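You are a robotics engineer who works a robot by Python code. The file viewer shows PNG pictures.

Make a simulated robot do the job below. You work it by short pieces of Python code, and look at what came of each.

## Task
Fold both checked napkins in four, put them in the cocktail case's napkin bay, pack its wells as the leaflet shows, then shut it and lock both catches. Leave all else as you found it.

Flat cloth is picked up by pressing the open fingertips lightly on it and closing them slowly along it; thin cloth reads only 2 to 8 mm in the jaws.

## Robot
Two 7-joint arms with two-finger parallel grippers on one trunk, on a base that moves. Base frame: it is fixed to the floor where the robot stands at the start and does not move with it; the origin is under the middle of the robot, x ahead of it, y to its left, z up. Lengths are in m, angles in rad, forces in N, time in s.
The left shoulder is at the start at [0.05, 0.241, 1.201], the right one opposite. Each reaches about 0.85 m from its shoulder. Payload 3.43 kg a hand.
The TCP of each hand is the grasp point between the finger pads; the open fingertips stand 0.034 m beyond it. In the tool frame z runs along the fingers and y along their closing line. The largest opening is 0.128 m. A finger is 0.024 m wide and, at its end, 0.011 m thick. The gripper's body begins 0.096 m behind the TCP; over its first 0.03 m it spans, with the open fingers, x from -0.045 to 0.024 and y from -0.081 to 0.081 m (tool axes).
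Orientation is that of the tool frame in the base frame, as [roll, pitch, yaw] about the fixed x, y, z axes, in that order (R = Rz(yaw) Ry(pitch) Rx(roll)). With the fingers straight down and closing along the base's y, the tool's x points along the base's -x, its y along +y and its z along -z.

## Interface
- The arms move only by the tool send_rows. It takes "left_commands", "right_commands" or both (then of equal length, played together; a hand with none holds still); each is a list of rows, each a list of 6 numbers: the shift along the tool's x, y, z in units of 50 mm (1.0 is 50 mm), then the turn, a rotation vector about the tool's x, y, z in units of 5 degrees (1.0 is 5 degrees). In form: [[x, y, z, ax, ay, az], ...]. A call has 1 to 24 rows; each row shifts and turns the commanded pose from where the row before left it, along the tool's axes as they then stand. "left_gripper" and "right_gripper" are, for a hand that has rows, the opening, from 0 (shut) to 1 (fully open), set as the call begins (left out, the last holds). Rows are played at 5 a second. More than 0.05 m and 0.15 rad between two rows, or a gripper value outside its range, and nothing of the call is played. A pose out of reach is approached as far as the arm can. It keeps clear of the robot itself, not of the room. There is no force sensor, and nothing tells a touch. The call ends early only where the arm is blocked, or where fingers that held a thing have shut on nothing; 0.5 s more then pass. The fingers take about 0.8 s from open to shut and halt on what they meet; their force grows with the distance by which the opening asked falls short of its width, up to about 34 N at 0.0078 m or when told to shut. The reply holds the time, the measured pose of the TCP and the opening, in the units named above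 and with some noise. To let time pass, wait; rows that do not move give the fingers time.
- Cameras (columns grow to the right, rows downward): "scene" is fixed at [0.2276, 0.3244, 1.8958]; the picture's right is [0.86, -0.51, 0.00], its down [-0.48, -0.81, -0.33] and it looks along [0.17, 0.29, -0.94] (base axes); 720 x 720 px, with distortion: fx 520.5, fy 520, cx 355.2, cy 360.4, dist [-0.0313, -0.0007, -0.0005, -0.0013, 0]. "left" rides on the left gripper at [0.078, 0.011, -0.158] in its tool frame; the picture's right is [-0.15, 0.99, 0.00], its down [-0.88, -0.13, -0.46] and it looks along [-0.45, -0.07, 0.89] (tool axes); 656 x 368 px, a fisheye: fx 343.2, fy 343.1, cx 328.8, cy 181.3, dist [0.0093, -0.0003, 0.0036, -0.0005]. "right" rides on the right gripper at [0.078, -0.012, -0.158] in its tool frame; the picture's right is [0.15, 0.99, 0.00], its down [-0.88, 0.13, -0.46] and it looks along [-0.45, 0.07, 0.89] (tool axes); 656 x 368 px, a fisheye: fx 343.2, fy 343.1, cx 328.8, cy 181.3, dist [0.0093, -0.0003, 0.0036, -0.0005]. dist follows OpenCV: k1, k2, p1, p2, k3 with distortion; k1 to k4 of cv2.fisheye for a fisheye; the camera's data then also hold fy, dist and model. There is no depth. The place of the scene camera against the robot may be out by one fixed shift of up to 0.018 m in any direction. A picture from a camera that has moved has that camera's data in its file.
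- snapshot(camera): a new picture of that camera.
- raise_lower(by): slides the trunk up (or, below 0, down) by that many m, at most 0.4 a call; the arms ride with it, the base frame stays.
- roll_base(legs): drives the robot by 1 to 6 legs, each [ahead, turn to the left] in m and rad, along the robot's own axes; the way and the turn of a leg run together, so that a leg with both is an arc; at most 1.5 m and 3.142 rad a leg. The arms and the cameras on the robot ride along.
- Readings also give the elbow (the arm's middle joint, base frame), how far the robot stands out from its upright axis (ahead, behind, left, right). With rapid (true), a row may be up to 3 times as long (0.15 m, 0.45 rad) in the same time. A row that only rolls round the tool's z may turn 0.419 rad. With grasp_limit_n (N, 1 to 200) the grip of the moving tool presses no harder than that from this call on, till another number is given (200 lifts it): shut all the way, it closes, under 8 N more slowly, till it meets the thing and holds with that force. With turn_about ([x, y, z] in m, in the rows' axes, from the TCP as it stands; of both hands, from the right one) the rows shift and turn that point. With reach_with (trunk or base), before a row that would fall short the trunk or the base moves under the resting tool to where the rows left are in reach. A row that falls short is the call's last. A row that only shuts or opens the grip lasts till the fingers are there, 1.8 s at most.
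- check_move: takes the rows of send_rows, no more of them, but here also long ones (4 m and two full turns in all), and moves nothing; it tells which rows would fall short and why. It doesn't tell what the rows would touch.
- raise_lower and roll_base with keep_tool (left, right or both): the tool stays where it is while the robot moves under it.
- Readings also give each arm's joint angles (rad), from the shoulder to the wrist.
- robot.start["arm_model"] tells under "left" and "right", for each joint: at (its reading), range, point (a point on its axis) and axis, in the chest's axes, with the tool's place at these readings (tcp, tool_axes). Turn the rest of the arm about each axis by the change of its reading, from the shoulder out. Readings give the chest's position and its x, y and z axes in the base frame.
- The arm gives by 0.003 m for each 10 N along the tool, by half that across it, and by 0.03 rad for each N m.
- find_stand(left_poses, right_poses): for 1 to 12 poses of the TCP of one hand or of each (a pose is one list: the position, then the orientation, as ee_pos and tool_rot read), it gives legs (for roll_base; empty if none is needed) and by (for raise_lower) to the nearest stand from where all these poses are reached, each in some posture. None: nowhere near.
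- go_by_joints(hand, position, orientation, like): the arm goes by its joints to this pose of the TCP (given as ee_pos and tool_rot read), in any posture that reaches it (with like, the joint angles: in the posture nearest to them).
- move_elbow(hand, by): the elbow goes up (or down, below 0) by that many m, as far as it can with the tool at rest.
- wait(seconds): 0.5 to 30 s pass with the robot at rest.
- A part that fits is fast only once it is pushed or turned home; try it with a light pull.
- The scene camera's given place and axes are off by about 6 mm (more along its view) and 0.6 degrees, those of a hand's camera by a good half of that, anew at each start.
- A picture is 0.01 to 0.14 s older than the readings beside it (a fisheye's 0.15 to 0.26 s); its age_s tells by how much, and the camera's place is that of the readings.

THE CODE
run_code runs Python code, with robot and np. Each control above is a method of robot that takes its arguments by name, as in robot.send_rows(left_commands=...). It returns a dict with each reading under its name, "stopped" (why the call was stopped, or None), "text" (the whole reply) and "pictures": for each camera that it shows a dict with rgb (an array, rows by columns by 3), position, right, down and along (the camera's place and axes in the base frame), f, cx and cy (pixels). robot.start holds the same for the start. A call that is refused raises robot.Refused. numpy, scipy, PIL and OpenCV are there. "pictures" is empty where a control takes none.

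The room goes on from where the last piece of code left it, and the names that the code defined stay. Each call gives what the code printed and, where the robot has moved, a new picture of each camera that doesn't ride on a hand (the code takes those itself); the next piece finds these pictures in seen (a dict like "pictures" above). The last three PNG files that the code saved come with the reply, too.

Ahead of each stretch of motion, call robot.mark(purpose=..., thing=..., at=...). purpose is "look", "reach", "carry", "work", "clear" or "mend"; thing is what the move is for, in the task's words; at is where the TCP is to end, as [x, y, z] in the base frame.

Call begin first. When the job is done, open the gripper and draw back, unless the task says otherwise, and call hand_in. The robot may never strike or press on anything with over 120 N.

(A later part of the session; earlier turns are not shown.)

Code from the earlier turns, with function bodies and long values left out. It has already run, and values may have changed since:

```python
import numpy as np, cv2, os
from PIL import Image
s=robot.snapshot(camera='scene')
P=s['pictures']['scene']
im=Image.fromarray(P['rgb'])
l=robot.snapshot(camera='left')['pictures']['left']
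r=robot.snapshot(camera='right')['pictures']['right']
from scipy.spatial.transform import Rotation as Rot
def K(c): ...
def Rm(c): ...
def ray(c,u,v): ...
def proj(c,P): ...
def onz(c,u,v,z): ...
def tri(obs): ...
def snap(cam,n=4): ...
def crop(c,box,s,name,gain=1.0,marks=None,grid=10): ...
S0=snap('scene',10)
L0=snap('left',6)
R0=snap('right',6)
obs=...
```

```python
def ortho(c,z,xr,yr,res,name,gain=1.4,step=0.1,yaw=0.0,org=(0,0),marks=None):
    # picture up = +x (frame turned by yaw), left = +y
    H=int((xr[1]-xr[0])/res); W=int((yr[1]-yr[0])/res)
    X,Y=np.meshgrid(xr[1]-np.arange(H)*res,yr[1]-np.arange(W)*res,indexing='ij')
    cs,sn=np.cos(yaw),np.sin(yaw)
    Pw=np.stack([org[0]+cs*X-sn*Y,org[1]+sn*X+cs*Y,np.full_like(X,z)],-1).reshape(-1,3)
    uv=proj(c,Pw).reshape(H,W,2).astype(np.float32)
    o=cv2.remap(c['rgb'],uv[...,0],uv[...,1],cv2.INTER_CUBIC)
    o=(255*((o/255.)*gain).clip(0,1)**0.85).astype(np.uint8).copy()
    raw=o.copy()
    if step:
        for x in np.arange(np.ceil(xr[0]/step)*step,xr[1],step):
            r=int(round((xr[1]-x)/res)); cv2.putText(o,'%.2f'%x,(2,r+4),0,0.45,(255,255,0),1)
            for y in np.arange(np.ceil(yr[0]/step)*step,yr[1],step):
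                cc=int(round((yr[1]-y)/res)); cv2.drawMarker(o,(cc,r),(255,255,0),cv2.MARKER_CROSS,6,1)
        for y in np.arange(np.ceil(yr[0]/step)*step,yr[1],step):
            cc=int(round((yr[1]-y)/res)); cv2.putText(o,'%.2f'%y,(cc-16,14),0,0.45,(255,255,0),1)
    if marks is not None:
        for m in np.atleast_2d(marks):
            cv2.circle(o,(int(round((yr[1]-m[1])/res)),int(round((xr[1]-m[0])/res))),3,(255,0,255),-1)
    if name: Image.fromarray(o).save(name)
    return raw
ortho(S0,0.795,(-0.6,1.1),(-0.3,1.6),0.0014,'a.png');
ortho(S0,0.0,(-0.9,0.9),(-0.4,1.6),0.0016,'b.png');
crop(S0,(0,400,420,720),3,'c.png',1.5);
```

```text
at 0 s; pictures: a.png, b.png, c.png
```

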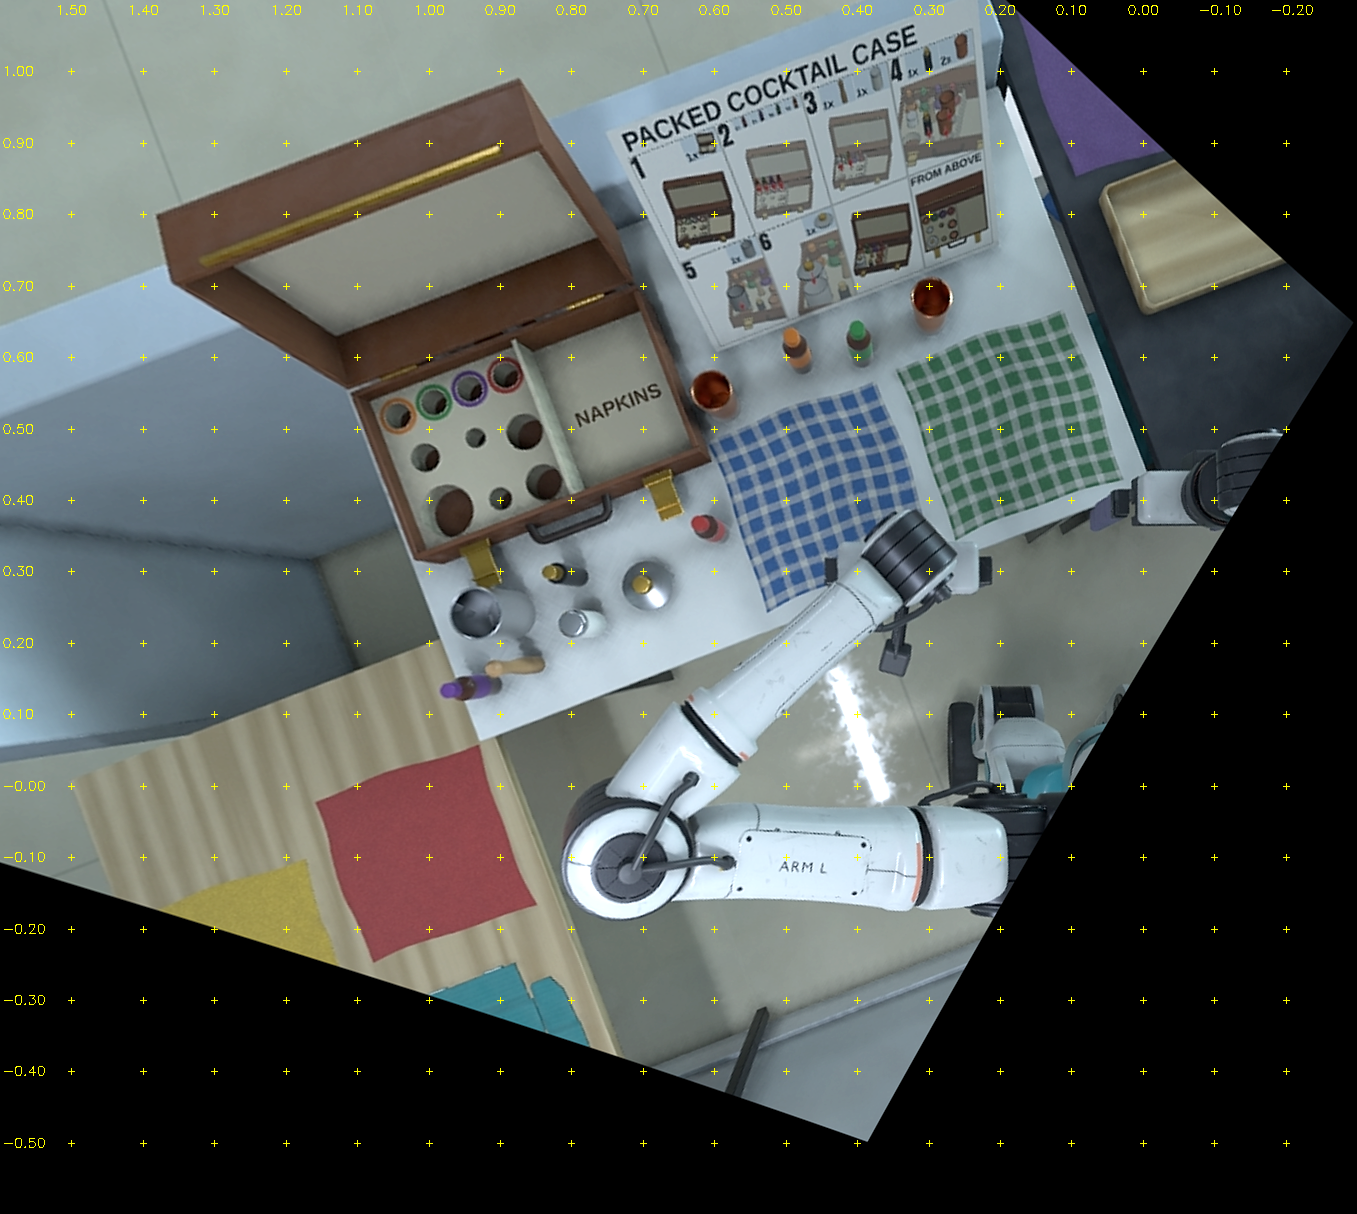

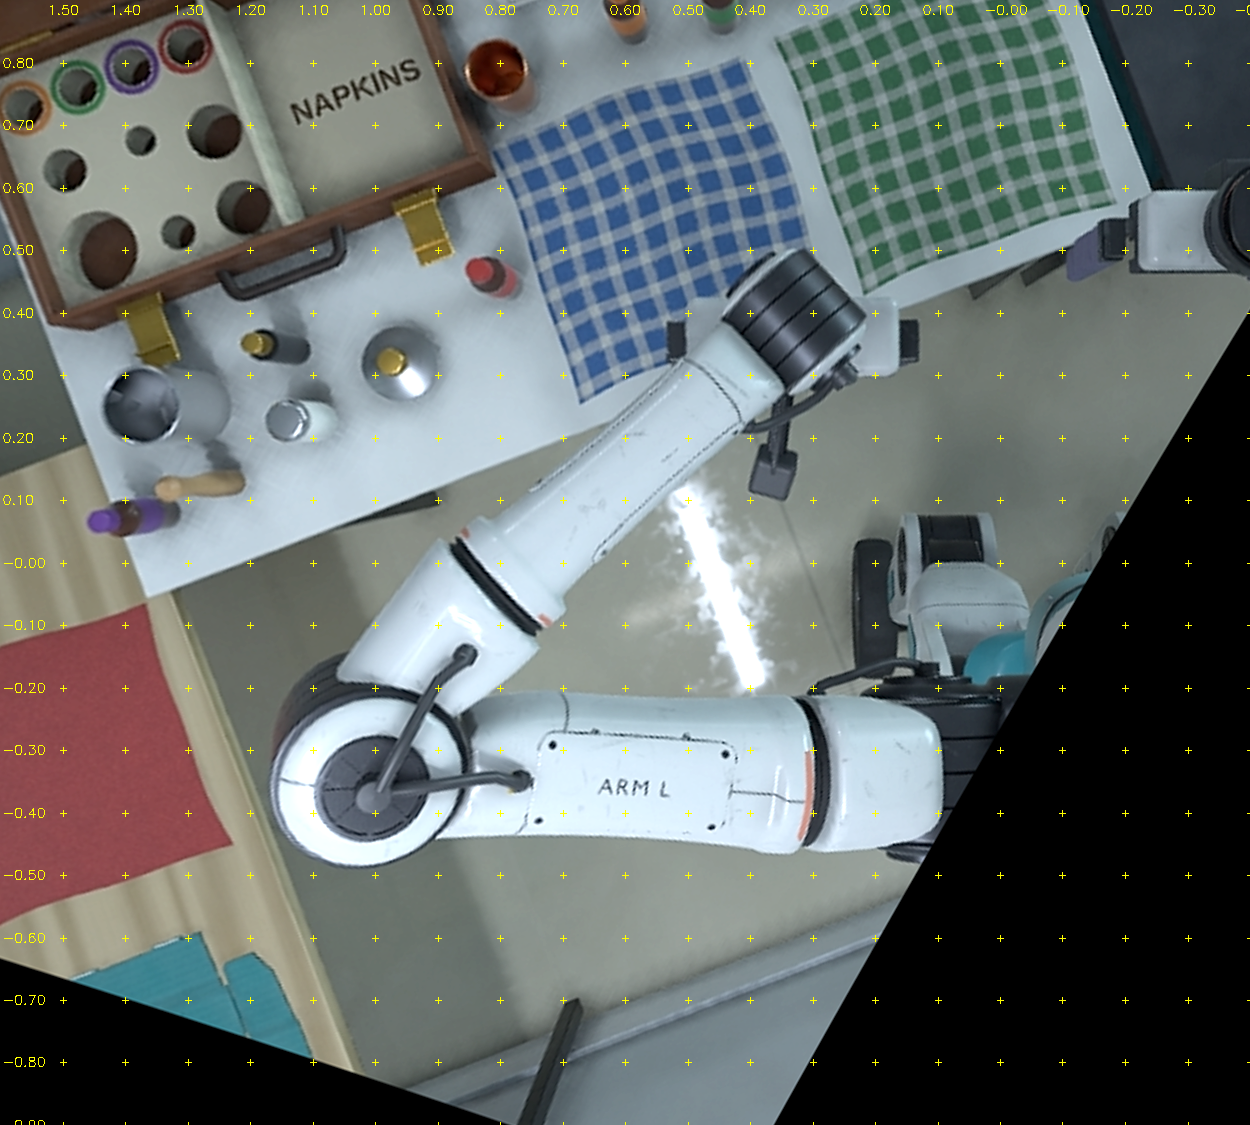

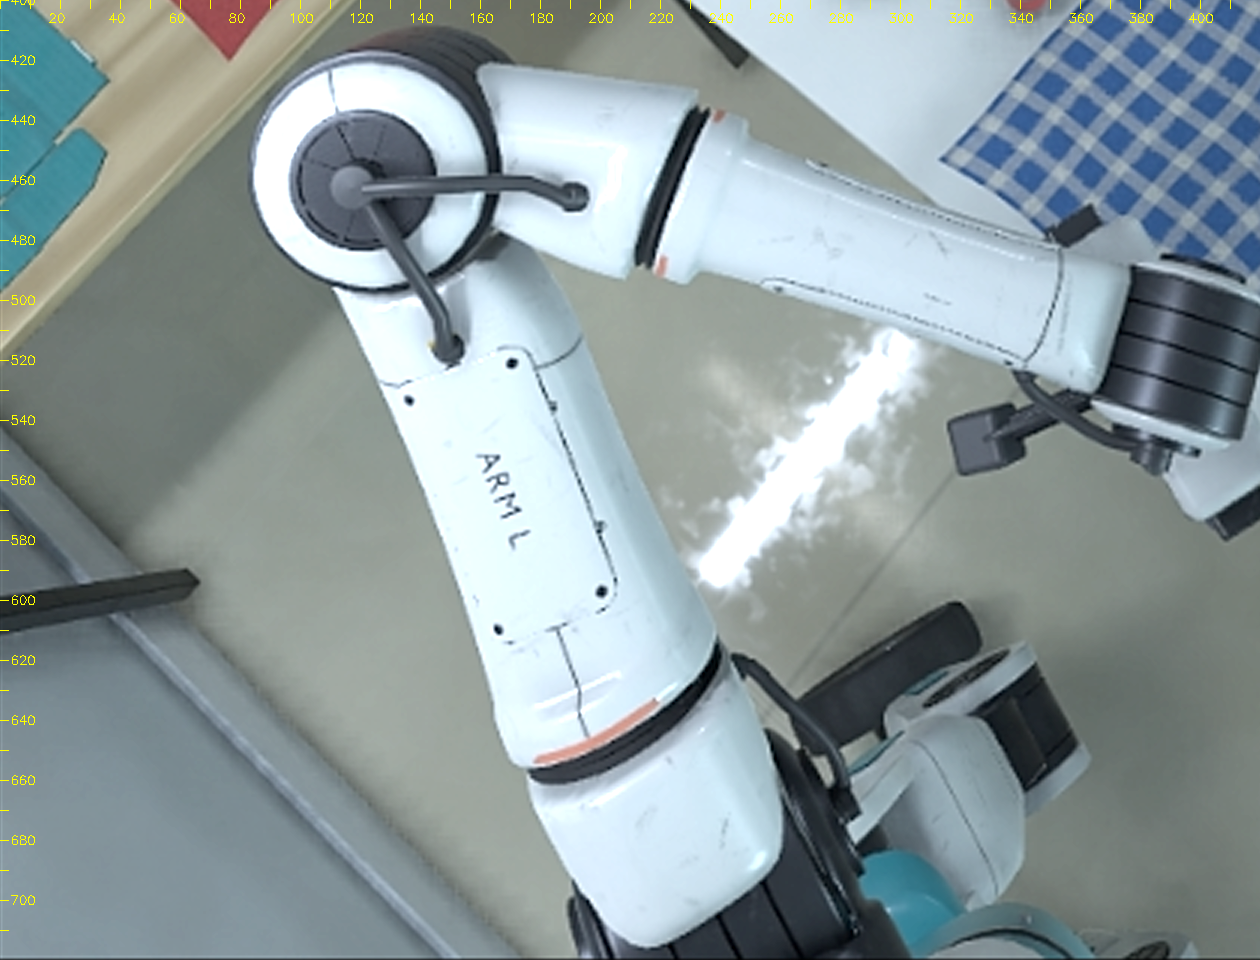

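```python
CAL={'scene':np.zeros(6),'left':np.zeros(6),'right':np.zeros(6)}
VIEWS={}
def addview(name,c,cam):
    c=dict(c); c['cam']=cam; c['name']=name; VIEWS[name]=c; return c
addview('S0',S0,'scene');addview('L0',L0,'left');addview('R0',R0,'right')
def cor(c,cal=None):
    if isinstance(c,str): c=VIEWS[c]
    p=(cal or CAL)[c['cam']]
    R=Rm(c); U,_,Vt=np.linalg.svd(R); R=U@Vt
    d=dict(c); d['position']=c['position']+R.T@p[:3]
    R2=Rot.from_rotvec(p[3:]).as_matrix().T@R
    d['right'],d['down'],d['along']=R2
    return d
PTS={}   # name -> dict(obs=[(view,u,v,sigma)], table=offset or None)
def addpt(n,obs,table=None,sig=0.7):
    PTS.setdefault(n,dict(obs=[],table=table))
    PTS[n]['obs']=[o for o in PTS[n]['obs'] if o[0] not in [q[0] for q in obs]]+[(o[0],o[1],o[2],sig) for o in obs]
ZT=0.795; XYZ={}
from scipy.sparse import lil_matrix
EXTRA=[]
def BA(verbose=True,loss='soft_l1'):
    global ZT
    names=[n for n in PTS if len(PTS[n]['obs'])>=2]
    x0=[CAL['scene'],CAL['left'],CAL['right'],[ZT]]
    for n in names:
        p=PTS[n]
        if p['table'] is not None: x0.append(onz(cor(p['obs'][0][0]),p['obs'][0][1],p['obs'][0][2],ZT+p['table']))
        else: x0.append(tri([(cor(o[0]),o[1],o[2]) for o in p['obs']])[0])
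    x0=np.concatenate(x0)
    byv={}
    for i,n in enumerate(names):
        for o in PTS[n]['obs']: byv.setdefault(o[0],[]).append((i,o[1],o[2],o[3]))
    byv={k:np.array(v) for k,v in byv.items()}
    ti=np.array([i for i,n in enumerate(names) if PTS[n]['table'] is not None],int); to=np.array([PTS[names[i]]['table'] for i in ti])
    sg=np.r_[[0.012]*3,[0.007]*3,[0.0025]*3,[0.0045]*3,[0.0025]*3,[0.0045]*3]
    def f(x):
        cal={'scene':x[:6],'left':x[6:12],'right':x[12:18]}; X=x[19:].reshape(-1,3)
        r=[x[:18]/sg]
        for v,a in byv.items():
            r.append(((proj(cor(v,cal),X[a[:,0].astype(int)])-a[:,1:3])/a[:,3:4]).ravel())
        r.append((X[ti,2]-x[18]-to)/0.0007)
        for e in EXTRA: r.append(np.ravel(e(cal,x[18])))
        return np.concatenate(r)
    m=len(f(x0)); J=lil_matrix((m,len(x0)),dtype=int); J[:,:19]=1; k=18
    for v,a in byv.items():
        for i in a[:,0].astype(int): J[k:k+2,19+3*i:22+3*i]=1; k+=2
    for i in ti: J[k,19+3*i+2]=1; k+=1
    from scipy.optimize._numdiff import approx_derivative, group_columns
    J=J.tocsc(); g=group_columns(J); x=x0.copy()
    import scipy.sparse as sp, scipy.sparse.linalg as spl
    for it in range(12):
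        r=f(x); w=1/np.sqrt(1+(r/1.5)**2)**0.5; w[:18]=1
        Jm=sp.diags(w)@approx_derivative(f,x,method='2-point',abs_step=1e-6,sparsity=(J,g))
        H=(Jm.T@Jm).tocsc(); dx=spl.spsolve(H,-Jm.T@(w*r)); x=x+dx
        if np.abs(dx).max()<2e-6: break
    CAL.update({'scene':x[:6],'left':x[6:12],'right':x[12:18]}); ZT=x[18]
    for i,n in enumerate(names): XYZ[n]=x[19+3*i:22+3*i]
    if verbose:
        lu=spl.splu(H); sd=np.sqrt([lu.solve(np.eye(len(x))[i])[i] for i in range(19)])
        for j,kk in enumerate(CAL): print(kk,(CAL[kk]*1000).round(1),'+-',(sd[6*j:6*j+6]*1000).round(1))
        print('ZT %.4f +- %.4f'%(ZT,sd[18]))
        for v,a in byv.items():
            e=proj(cor(v),x[19:].reshape(-1,3)[a[:,0].astype(int)])-a[:,1:3]
            print(v,len(a),'rms %.2f'%np.sqrt((e**2).mean()),'mean',e.mean(0).round(2),'worst',names[int(a[np.argmax((e**2).sum(1)),0])],np.abs(e).max().round(1))
nm={id(S0):'S0',id(L0):'L0',id(R0):'R0'}
for k,o in obs.items():
    if k.endswith('_h'): continue
    addpt(k,[(nm[id(c)],u,v) for c,u,v in o],table=0.001 if k[0] in 'bg' else None,sig=1.0)
BA()
for k in XYZ: print(k,XYZ[k])
o=[ortho(cor(v),ZT+0.001,(0.2,0.72),(-0.05,0.75),0.001,None) for v in ('S0','L0','R0')]
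Image.fromarray(np.vstack(o)).save('a.png')
crop(L0,(180,100,500,260),4,'b.png',1.6); crop(R0,(170,100,490,260),4,'c.png',1.6);
```

```text
scene [21.7 -3.9 -2.7  3.3  9.6  3.5] +- [6.5 7.3 7.8 5.8 5.7 4.3]
left [ 0.4  1.2 -0.1 -1.1  0.   2. ] +- [2.3 2.1 2.3 4.1 4.2 3.9]
right [ 0.4 -2.  -0.1  3.7  0.4 -6.9] +- [2.3 2.1 2.3 4.  3.8 3.5]
ZT 0.7933 +- 0.0052
S0 8 rms 0.33 mean [ 0.05 -0.02] worst gNR 0.6
L0 5 rms 0.14 mean [0.01 0.05] worst bNL 0.3
R0 7 rms 0.29 mean [ 0.01 -0.13] worst bFL 0.8
bNL [0.2755 0.5162 0.7943]
bNR [0.3597 0.2791 0.7943]
gNL [0.3751 0.251  0.7943]
gNR [0.4581 0.0148 0.7943]
bFL [0.5138 0.5982 0.7944]
red [0.3868 0.5847 0.8966]
knob [0.3134 0.683  0.8231]
orange [0.6275 0.4675 0.8921]
cup [0.5664 0.5764 0.8653]
at 0 s; pictures: a.png, b.png, c.png
```

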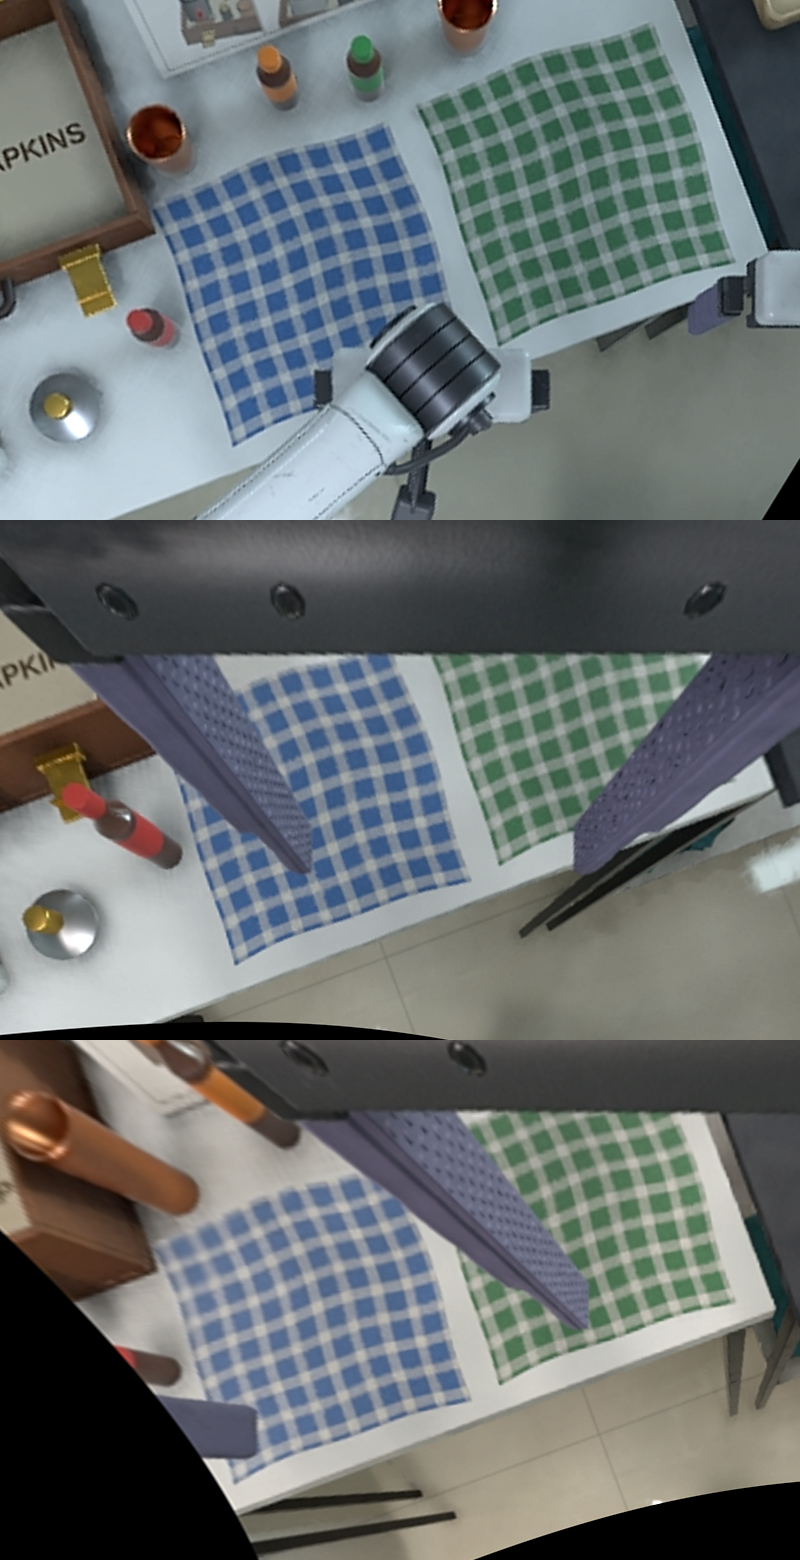

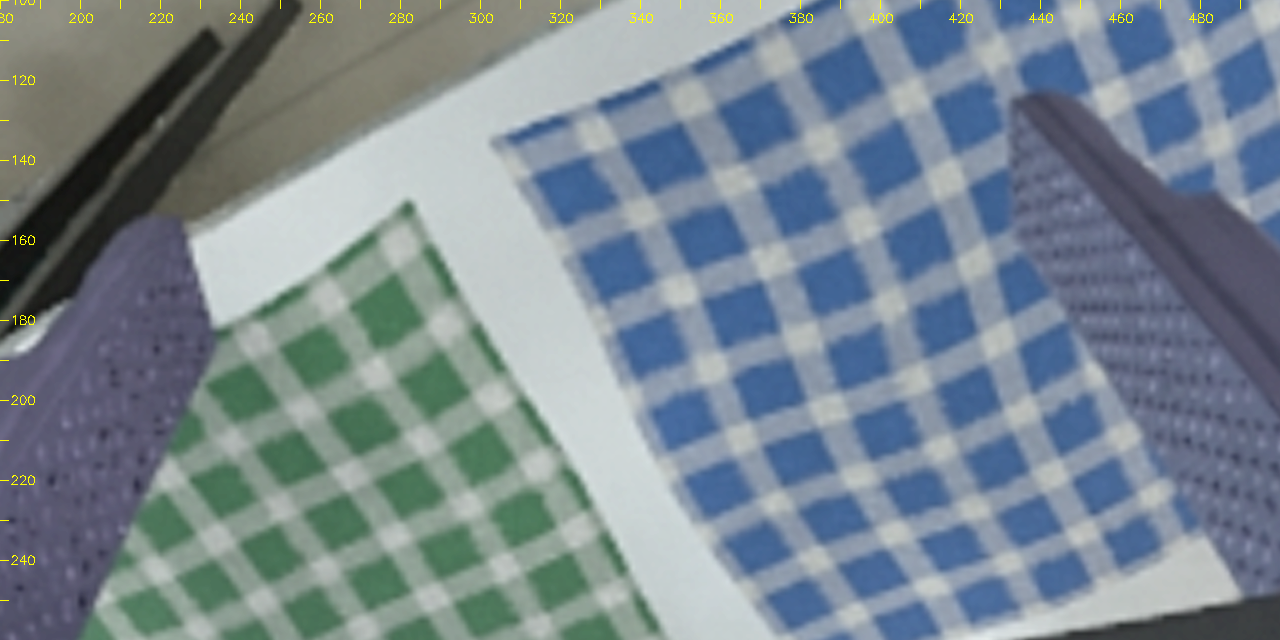

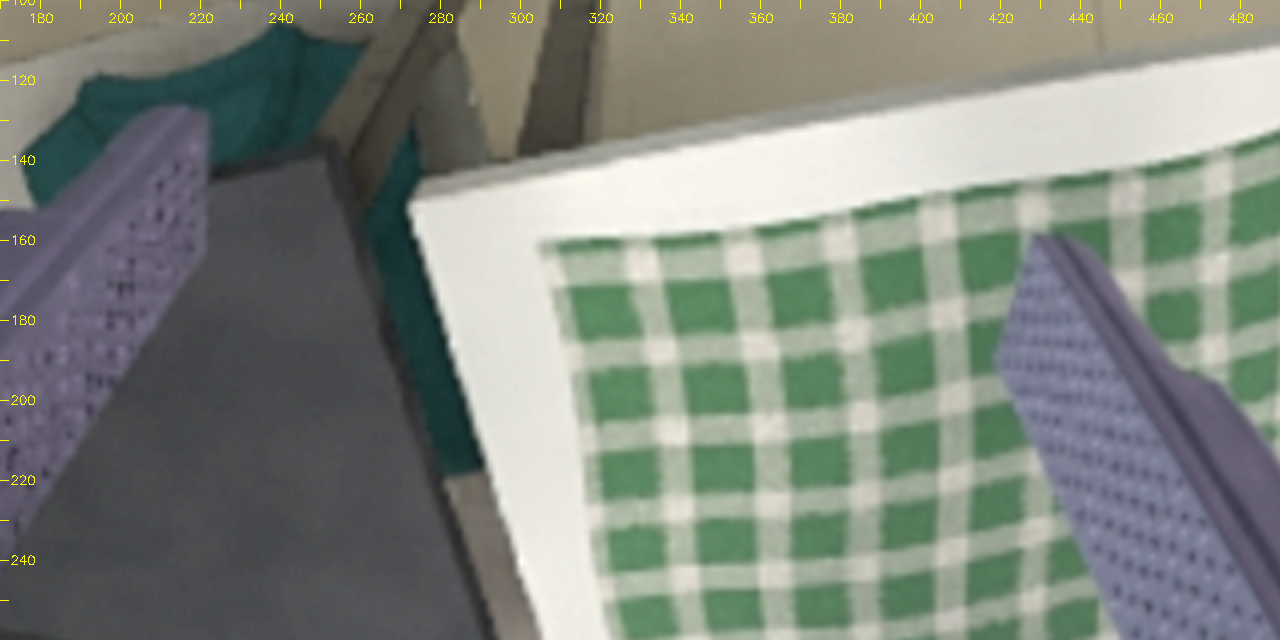

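```python
def gray_ortho(v,z,cx,cy,half,res=0.001):
    r=ortho(cor(v),z,(cx-half,cx+half+res/2),(cy-half,cy+half+res/2),res,None,gain=1.0,step=0)
    return cv2.GaussianBlur(r[...,0].astype(np.float32),(0,0),1.0)
def match(ref,v,centers,z,tag,table=0.001,half=0.016,srch=0.007,thr=0.93,sig=0.5):
    n=0
    for i,(x,y) in enumerate(centers):
        uv=proj(cor(v),[x,y,z])[0]; H,W=VIEWS[v]['rgb'].shape[:2]
        if not(12<uv[0]<W-12 and 12<uv[1]<H-12): continue
        if (np.array([x,y,z])-VIEWS[v]['position'])@VIEWS[v]['along']<0: continue
        key='%s%d'%(tag,i)
        if key in PTS:
            o=[q for q in PTS[key]['obs'] if q[0]==ref][0]; x,y,_=onz(cor(ref),o[1],o[2],z)
        T=gray_ortho(ref,z,x,y,half); I=gray_ortho(v,z,x,y,half+srch)
        if T.std()<6: continue
        R=cv2.matchTemplate(I,T,cv2.TM_CCOEFF_NORMED); r,c=np.unravel_index(R.argmax(),R.shape)
        if R[r,c]<thr or r in(0,R.shape[0]-1) or c in (0,R.shape[1]-1): continue
        dr=0.5*(R[r-1,c]-R[r+1,c])/(R[r-1,c]-2*R[r,c]+R[r+1,c]); dc=0.5*(R[r,c-1]-R[r,c+1])/(R[r,c-1]-2*R[r,c]+R[r,c+1])
        m=(R.shape[0]-1)/2
        q=[x-(r+dr-m)*0.001,y-(c+dc-m)*0.001,z]
        addpt(key,[(ref,*proj(cor(ref),[x,y,z])[0]),(v,*proj(cor(v),q)[0])],table=table,sig=sig); n+=1
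    return n
def quadgrid(c,n=7,m=0.08):
    c=np.array(c)[:,:2]; t=np.linspace(m,1-m,n)
    return [(1-a)*((1-b)*c[0]+b*c[1])+a*((1-b)*c[3]+b*c[2]) for a in t for b in t]
for k,(u,v) in {'bFR':(478.3,437),'gFL':(493.5,444.5),'gFR':(592.3,520.7)}.items(): XYZ[k]=onz(cor('S0'),u,v,ZT)
GB=quadgrid([XYZ[k] for k in('bNL','bNR','bFR','bFL')]); GG=quadgrid([XYZ[k] for k in('gNL','gNR','gFR','gFL')])
for v in('L0','R0'): print(match('S0',v,GB,ZT+.001,'mb'),match('S0',v,GG,ZT+.001,'mg'))
BA()
def pose(rd,h): return np.array(rd[h+'_ee_pos']),Rot.from_euler('xyz',rd[h+'_tool_rot']).as_matrix()
ims=[]
for h,v in(('left','L0'),('right','R0')):
    p,R=pose(robot.start,h)
    pts=[p+R@np.array([a,b,0.034]) for a in(-.012,.012) for b in(-.064,.064,-.075,.075)]
    ims.append(crop(VIEWS[v],(170,100,490,220),4,None,1.6,marks=proj(cor(v),pts)))
    print(R.T@(VIEWS[v]['position']-p), (Rm(VIEWS[v])@R))
Image.fromarray(np.vstack(ims)).save('a.png')
```

```text
27 22
37 29
scene [21.5 -5.2  0.3  2.  11.8  3.8] +- [5.6 6.2 6.7 5.  4.9 3.2]
left [ 0.5  1.  -0.1 -2.8  0.7  4.4] +- [2.2 2.  1.9 3.1 3.  2.8]
right [ 0.1 -1.9 -0.2  2.3  0.8 -9.1] +- [2.3 2.  1.9 2.5 2.4 2.7]
ZT 0.7924 +- 0.0044
S0 90 rms 0.15 mean [-0.04 -0.  ] worst knob 0.9
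L0 54 rms 0.09 mean [-0.01  0.01] worst knob 0.5
R0 73 rms 0.14 mean [-0.02  0.01] worst bFL 1.1
[ 0.077   0.0111 -0.1574] [[-0.1455  0.9894 -0.0005]
 [-0.8805 -0.1297 -0.4558]
 [-0.4511 -0.0659  0.8901]]
[ 0.0771 -0.0128 -0.1586] [[ 0.1469  0.9891 -0.0008]
 [-0.8809  0.1305 -0.4551]
 [-0.45    0.0676  0.8904]]
at 0 s; pictures: a.png
```

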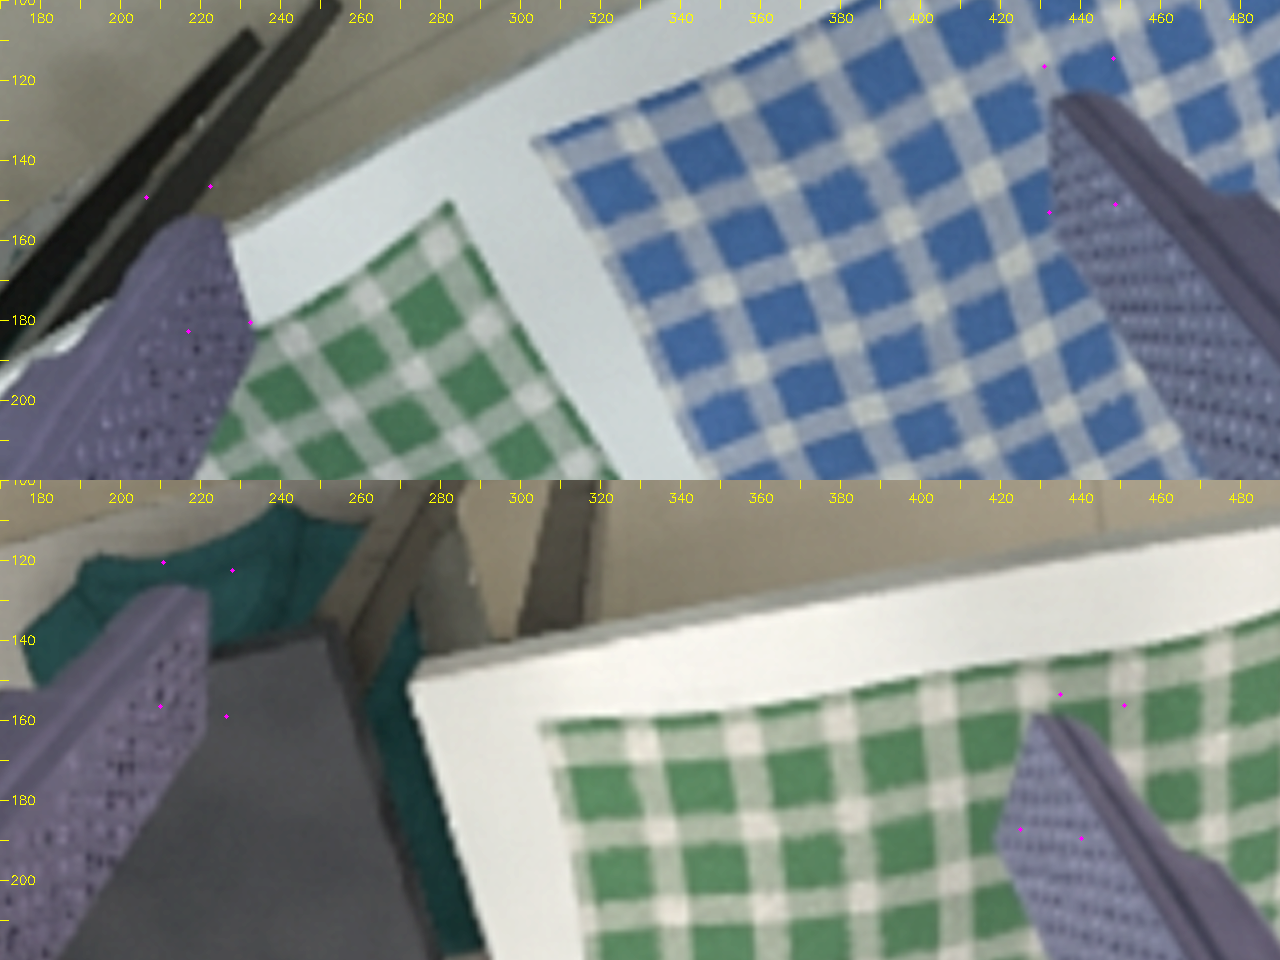

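```python
ps=[robot.snapshot(camera='left') for _ in range(5)]
print(np.array([p['pictures']['left']['position'] for p in ps]), np.array([p['pictures']['left']['along'] for p in ps]), ps[0]['text'])
def mount(h):
    c=dict(VIEWS['L0' if h=='left' else 'R0'])
    s=1 if h=='left' else -1
    c['position']=np.array([0.078,0.0115*s,-0.158])
    c['right']=np.array([-0.1463*s,0.9892,0.0]); c['along']=np.array([-0.4505,-0.0667*s,0.8903]); c['down']=np.cross(c['along'],c['right'])
    return c
MOUNT={h:mount(h) for h in('left','right')}
TIPS={'left':[(226.5,156,-1),(233.5,185,-1),(432.5,124.5,1),(433.5,158,1)],'right':[(222.5,129,-1),(221.5,162,-1),(428.5,158.5,1),(418.7,190,1)]}
def tipres(cal,zt):
    r=[];xs=[]
    for h in TIPS:
        c=cor(MOUNT[h],cal); P_=np.array([onz(c,u,v,0.032) for u,v,s in TIPS[h]])
        r+= [P_[:,1].mean()/0.0005, ((P_[2:,1].mean()-P_[:2,1].mean())-0.128)/0.0015]; xs.append(P_[:,0].mean())
    r+=[(xs[0]-xs[1])/0.0006, xs[0]/0.003]
    return np.array(r)
EXTRA[:]=[tipres]; BA(); print(tipres(CAL,ZT))
for h in TIPS: print(np.array([onz(cor(MOUNT[h]),u,v,0.032) for u,v,s in TIPS[h]]))
Sc=cor('S0')
e=[onz(Sc,*p,ZT) for p in[(158.7,340.7),(277.5,440),(424.5,558),(489,617)]]
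print(e); d=e[0]-e[2]; print(np.degrees(np.arctan2(d[1],d[0]))-90)
```

```text
[[0.2265 0.3304 1.1871]
 [0.2265 0.3304 1.1871]
 [0.2265 0.3304 1.1871]
 [0.2265 0.3304 1.1871]
 [0.2265 0.3304 1.1871]] [[ 0.4493 -0.0656 -0.891 ]
 [ 0.4493 -0.0656 -0.891 ]
 [ 0.4493 -0.0656 -0.891 ]
 [ 0.4493 -0.0656 -0.891 ]
 [ 0.4493 -0.0656 -0.891 ]] taken
scene [21.  -3.   5.5  1.2 11.3  1.5] +- [5.4 5.3 3.5 5.  4.8 2.7]
left [-0.5  0.1 -1.  -4.8  1.5  2.6] +- [0.8 1.5 1.4 2.7 2.9 2.5]
right [  2.2  -1.   -1.5   3.5   1.7 -11.4] +- [0.7 1.5 1.4 2.4 2.2 2.1]
ZT 0.7970 +- 0.0018
S0 90 rms 0.15 mean [-0.04 -0.  ] worst knob 0.9
L0 54 rms 0.09 mean [-0.01  0.01] worst knob 0.5
R0 73 rms 0.14 mean [-0.02  0.01] worst bFL 1.1
[ 0.19   -0.0945 -0.2919 -0.6437 -0.5024 -0.74  ]
[[ 0.0076 -0.0633  0.032 ]
 [-0.0128 -0.0643  0.032 ]
 [ 0.0093  0.064   0.032 ]
 [-0.0129  0.064   0.032 ]]
[[ 0.0088 -0.0637  0.032 ]
 [-0.0132 -0.0636  0.032 ]
 [ 0.0096  0.0635  0.032 ]
 [-0.0129  0.0633  0.032 ]]
[array([0.0992, 0.9131, 0.797 ]), array([0.224 , 0.5763, 0.797 ]), array([0.3623, 0.2194, 0.797 ]), array([0.4101, 0.065 , 0.797 ])]
20.766824137984585
at 0 s; pictures: none, as the robot has not moved
```

```python
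YAW=np.radians(20.3)
RT=Rot.from_euler('z',YAW).as_matrix()
def T2B(p): return RT@np.array(p,float)
def B2T(p): return RT.T@np.array(p,float)
def tz(c,u,v,z): return B2T(onz(c,u,v,z))
for k in('bNL','bNR','bFL','gNL','gNR','red','orange','cup','knob'): print(k,B2T(XYZ[k]))
for k,(u,v) in {'bFR':(478.3,437),'gFL':(493.5,444.5),'gFR':(592.3,520.7)}.items(): XYZ[k]=onz(Sc,u,v,ZT); print(k,B2T(XYZ[k]))
print('case bottom FL,FR',tz(Sc,246,275,ZT),tz(Sc,379.3,374.3,ZT))
for z in (0.84,0.845,0.85,0.855):
    print(z,'top FL,FR,BL,BR',[tz(Sc,*p,z)[:2] for p in[(240.7,261.5),(380.5,363.5),(307.5,193.5),(444,288.5)]])
ortho(Sc,ZT,(0.3,1.0),(-0.2,0.9),0.0008,'a.png',yaw=YAW,step=0.05);
ortho(Sc,0.835,(0.55,0.95),(0.35,0.9),0.0004,'b.png',yaw=YAW,step=0.05);
```

```text
bNL [0.4361 0.3867 0.798 ]
bNR [0.4332 0.1376 0.798 ]
bFL [0.6853 0.3807 0.7982]
gNL [0.438  0.1058 0.798 ]
gNR [ 0.435  -0.1429  0.798 ]
red [0.5624 0.4114 0.9013]
orange [0.7455 0.2205 0.8967]
cup [0.7257 0.3422 0.8701]
knob [0.5276 0.5264 0.8301]
bFR [0.6833 0.1346 0.797 ]
gFL [0.6903 0.1001 0.797 ]
gFR [ 0.6874 -0.1469  0.797 ]
case bottom FL,FR [0.6573 0.783  0.797 ] [0.6611 0.3855 0.797 ]
0.84 top FL,FR,BL,BR [array([0.663 , 0.7939]), array([0.6694, 0.3917]), array([0.9029, 0.7977]), array([0.9022, 0.3905])]
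0.845 top FL,FR,BL,BR [array([0.6615, 0.7912]), array([0.6679, 0.3908]), array([0.9002, 0.7949]), array([0.8995, 0.3896])]
0.85 top FL,FR,BL,BR [array([0.66  , 0.7884]), array([0.6663, 0.39  ]), array([0.8976, 0.7921]), array([0.8968, 0.3888])]
0.855 top FL,FR,BL,BR [array([0.6585, 0.7856]), array([0.6648, 0.3891]), array([0.8949, 0.7893]), array([0.8942, 0.3879])]
at 0 s; pictures: a.png, b.png
```

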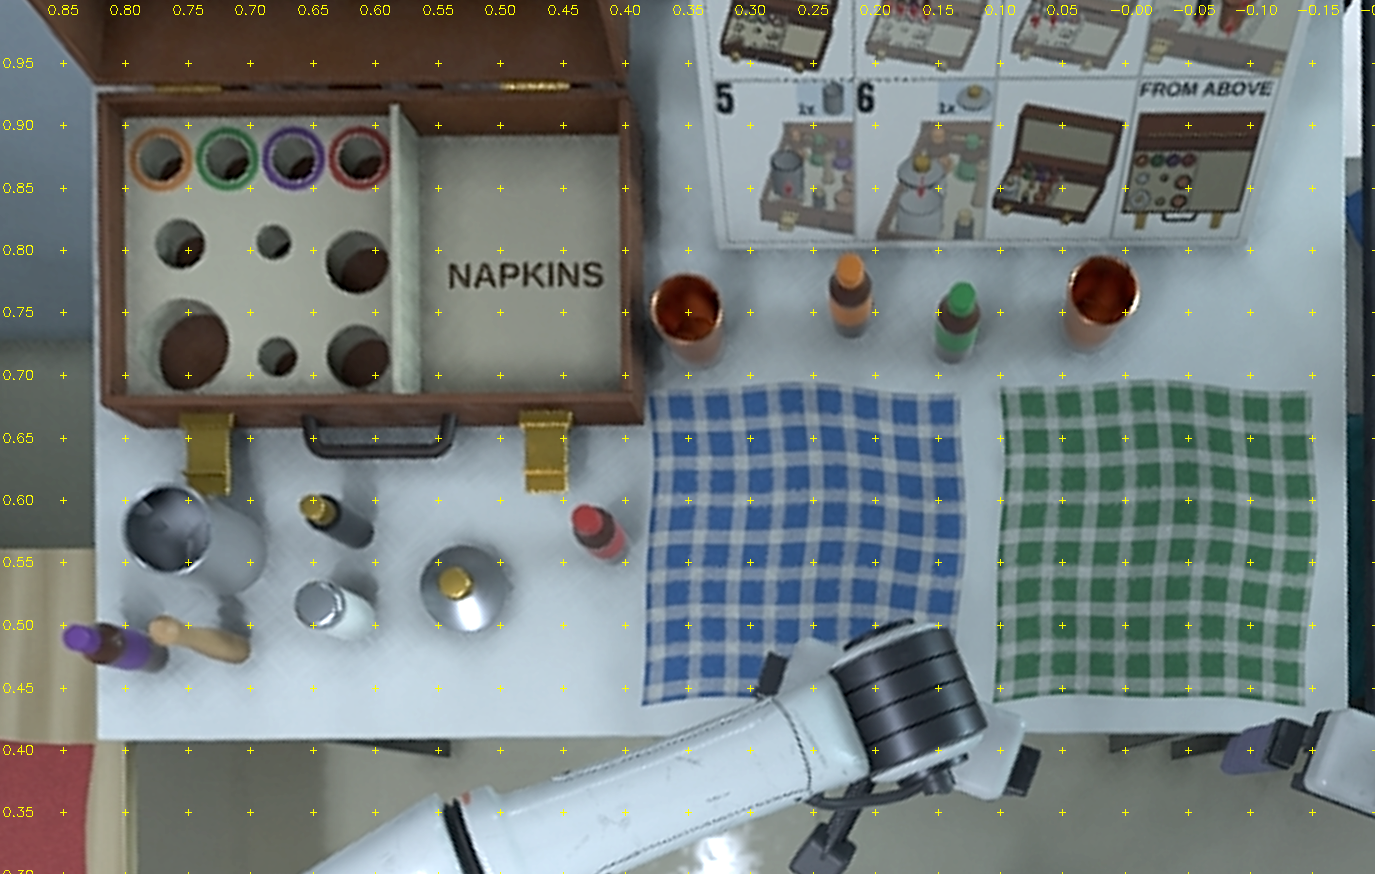

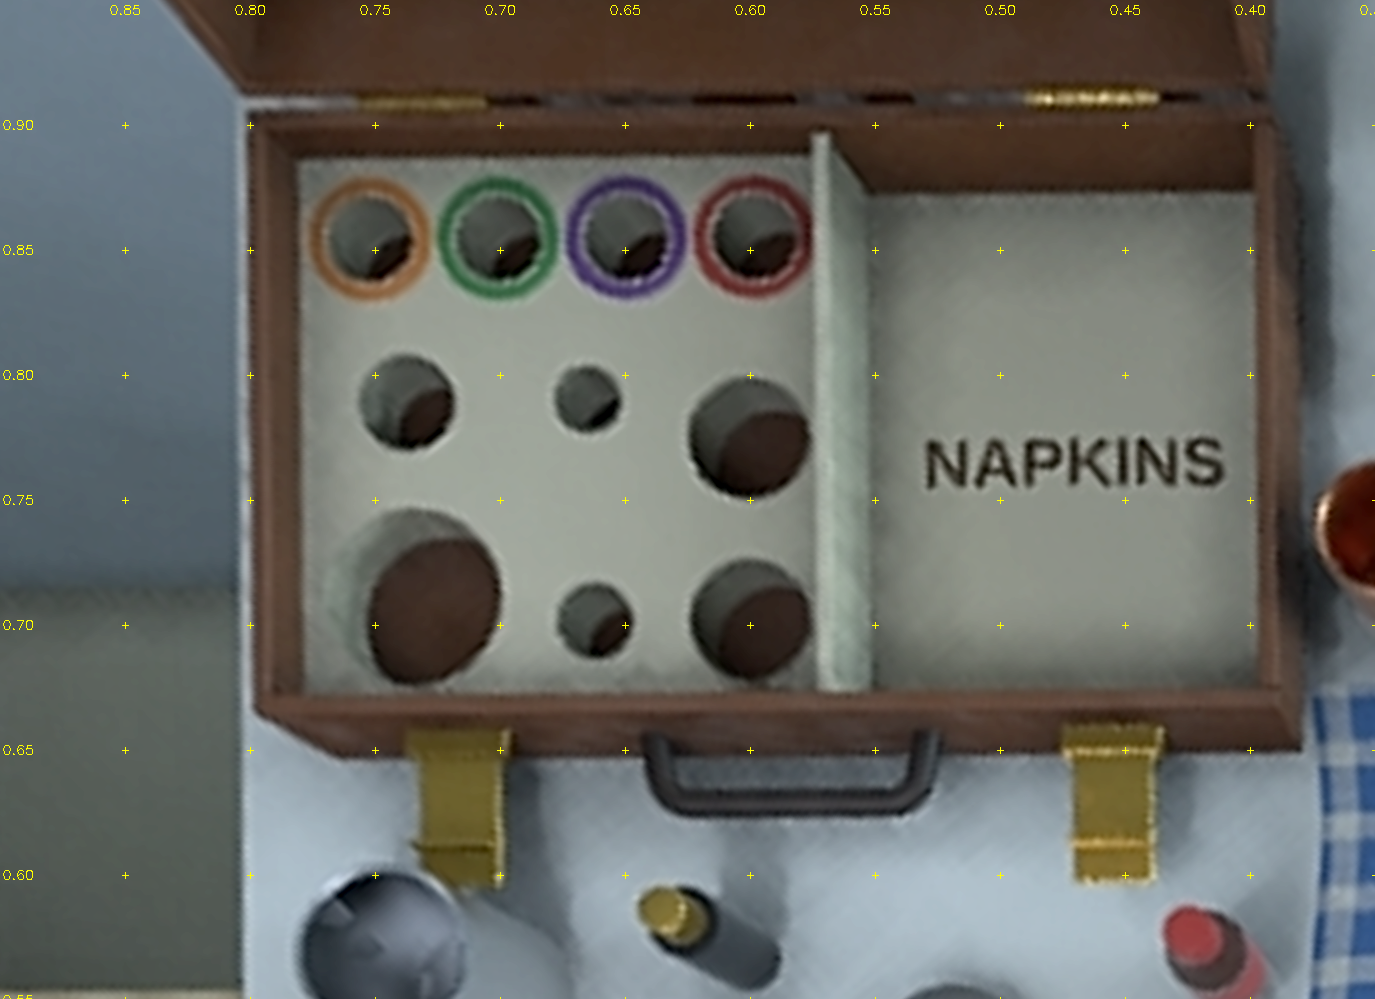

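```python
AM=robot.start['arm_model']
def fk(h,q,full=False):
    m=AM[h]; R=np.eye(3); t=np.zeros(3); pts=[];axs=[]
    for i in range(7):
        a=np.array(m['axis'][i]); a=a/np.linalg.norm(a); p=np.array(m['point'][i])
        pts.append(R@p+t); axs.append(R@a)
        Ri=Rot.from_rotvec(a*(q[i]-m['at'][i])).as_matrix()
        t=R@(p-Ri@p)+t; R=R@Ri
    p=R@np.array(m['tcp'])+t; Rt=R@np.array(m['tool_axes']).T
    return (p,Rt,np.array(pts),np.array(axs)) if full else (p,Rt)
def ik(h,p,R,q0,iters=60,margin=0.03):
    q=np.array(q0,float); rg=np.array(AM[h]['range']); lo=rg[:,0]+margin; hi=rg[:,1]-margin
    for it in range(iters):
        pp,RR,pts,axs=fk(h,q,True)
        e=np.r_[p-pp,0.3*Rot.from_matrix(R@RR.T).as_rotvec()]
        if np.linalg.norm(e)<3e-4: break
        J=np.vstack([np.cross(axs,pp-pts).T,0.3*axs.T])
        dq=J.T@np.linalg.solve(J@J.T+2e-4*np.eye(6),e)
        blk=((q<=lo+1e-9)&(dq<0))|((q>=hi-1e-9)&(dq>0))
        if blk.any():
            J[:,blk]=0; dq=J.T@np.linalg.solve(J@J.T+2e-4*np.eye(6),e)
        dq*=min(1,0.3/np.abs(dq).max()); q=np.clip(q+dq,lo,hi)
    return q,np.linalg.norm(e)
RDOWN=np.diag([-1.,1,-1])
def ori(yaw=0,pitch=0,roll=0):
    # in the table frame, degrees; pitch>0: fingers point away from the robot (along yaw); roll>0: fingers point to the left
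    return RT@Rot.from_euler('z',yaw,degrees=True).as_matrix()@Rot.from_euler('y',-pitch,degrees=True).as_matrix()@Rot.from_euler('x',roll,degrees=True).as_matrix()@RDOWN
def P6(pT,R): return list(map(float,T2B(pT)))+list(map(float,Rot.from_matrix(R).as_euler('xyz')))
def legs_end(legs,x=0,y=0,th=0):
    for a,t in legs:
        if abs(t)<1e-6: x+=a*np.cos(th); y+=a*np.sin(th)
        else: x+=a/t*(np.sin(th+t)-np.sin(th)); y-=a/t*(np.cos(th+t)-np.cos(th))
        th+=t
    return B2T([x,y,0])[:2],np.degrees(th-YAW)
tests={'wells':([P6([0.85,0.75,0.90],ori(0,0)),P6([0.85,0.6,0.9],ori(0,0))],None),
'far':([P6([0.9,0.4,0.90],ori(0,0))],[P6([0.9,0.1,0.90],ori(0,0))]),
'naps':([P6([u,v,0.83],ori()) for u in(0.45,0.67) for v in(0.36,0.08)],[P6([u,v,0.83],ori()) for u in(0.45,0.67) for v in(0.16,-0.12)]),
'all':([P6([u,v,0.83],ori()) for u in(0.45,0.67) for v in(0.36,0.08)]+[P6([0.85,0.75,0.90],ori(0,30))],[P6([u,v,0.83],ori()) for u in(0.45,0.67) for v in(0.16,-0.12)])}
for k,(a,b) in tests.items():
    kw={}
    if a: kw['left_poses']=a
    if b: kw['right_poses']=b
    r=robot.find_stand(**kw); print(k,r['text'])
    if r.get('legs') is not None: print('   ',legs_end(r['legs']))
```

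```text
wells legs: [[0.0, 1.405], [0.4562, 0.0], [0.0, -1.405]]
by: 0.0
    (array([0.2267, 0.3959]), np.float64(-20.3))
far legs: None
by: None
naps legs: [[0.0, 0.785], [0.2121, 0.0], [0.0, -0.524]]
by: 0.0
    (array([0.1927, 0.0886]), np.float64(-5.345801547085514))
all legs: None
by: None
at 0 s; pictures: scene
```

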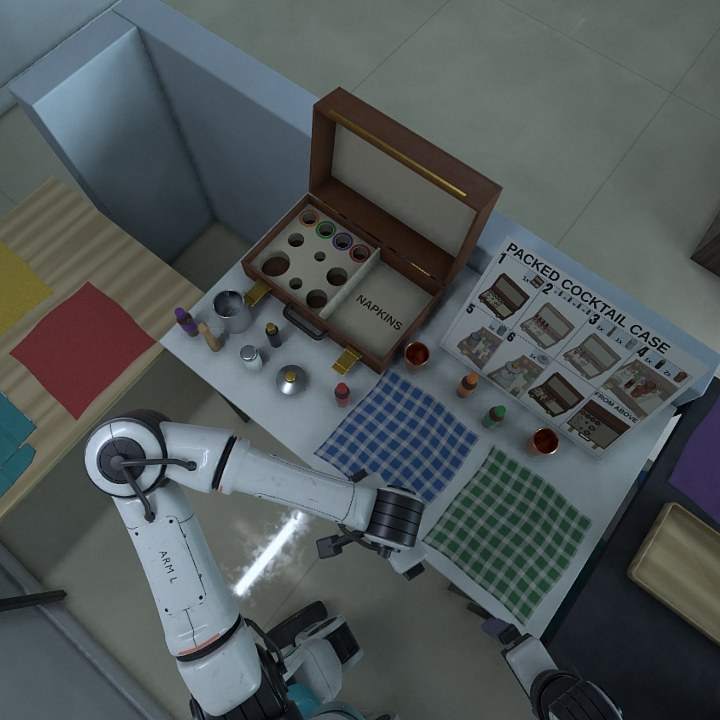

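```python
for vc in (0.12,0.40):
  for U in (0.78,0.81,0.83,0.85,0.87,0.89):
    r=robot.find_stand(left_poses=[P6([U,vc+0.2,0.93],ori())],right_poses=[P6([U,vc-0.2,0.93],ori())])
    print(vc,U,r.get('legs'),r.get('by'), legs_end(r['legs']) if r.get('legs') is not None else None)
```

```text
0.12 0.78 [[0.0, 1.19], [0.4039, 0.0], [0.0, -0.929]] 0.0 (array([0.2709, 0.2996]), np.float64(-5.34580154708552))
0.12 0.81 [[0.0, 1.19], [0.4039, 0.0], [0.0, -0.929]] 0.0 (array([0.2709, 0.2996]), np.float64(-5.34580154708552))
0.12 0.83 [[0.0, 1.19], [0.4039, 0.0], [0.0, -0.929]] 0.0 (array([0.2709, 0.2996]), np.float64(-5.34580154708552))
0.12 0.85 [[0.0, 1.19], [0.4039, 0.0], [0.0, -0.929]] 0.0 (array([0.2709, 0.2996]), np.float64(-5.34580154708552))
0.12 0.87 None None None
0.12 0.89 None None None
0.4 0.78 [[0.0, 1.19], [0.4039, 0.0], [0.0, -0.929]] 0.0 (array([0.2709, 0.2996]), np.float64(-5.34580154708552))
0.4 0.81 [[0.0, 1.19], [0.4039, 0.0], [0.0, -0.929]] 0.0 (array([0.2709, 0.2996]), np.float64(-5.34580154708552))
0.4 0.83 [[0.0, 1.19], [0.4039, 0.0], [0.0, -0.929]] 0.0 (array([0.2709, 0.2996]), np.float64(-5.34580154708552))
0.4 0.85 [[0.0, 1.19], [0.4039, 0.0], [0.0, -0.929]] 0.0 (array([0.2709, 0.2996]), np.float64(-5.34580154708552))
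0.4 0.87 None None None
0.4 0.89 None None None
at 0 s; pictures: scene
```

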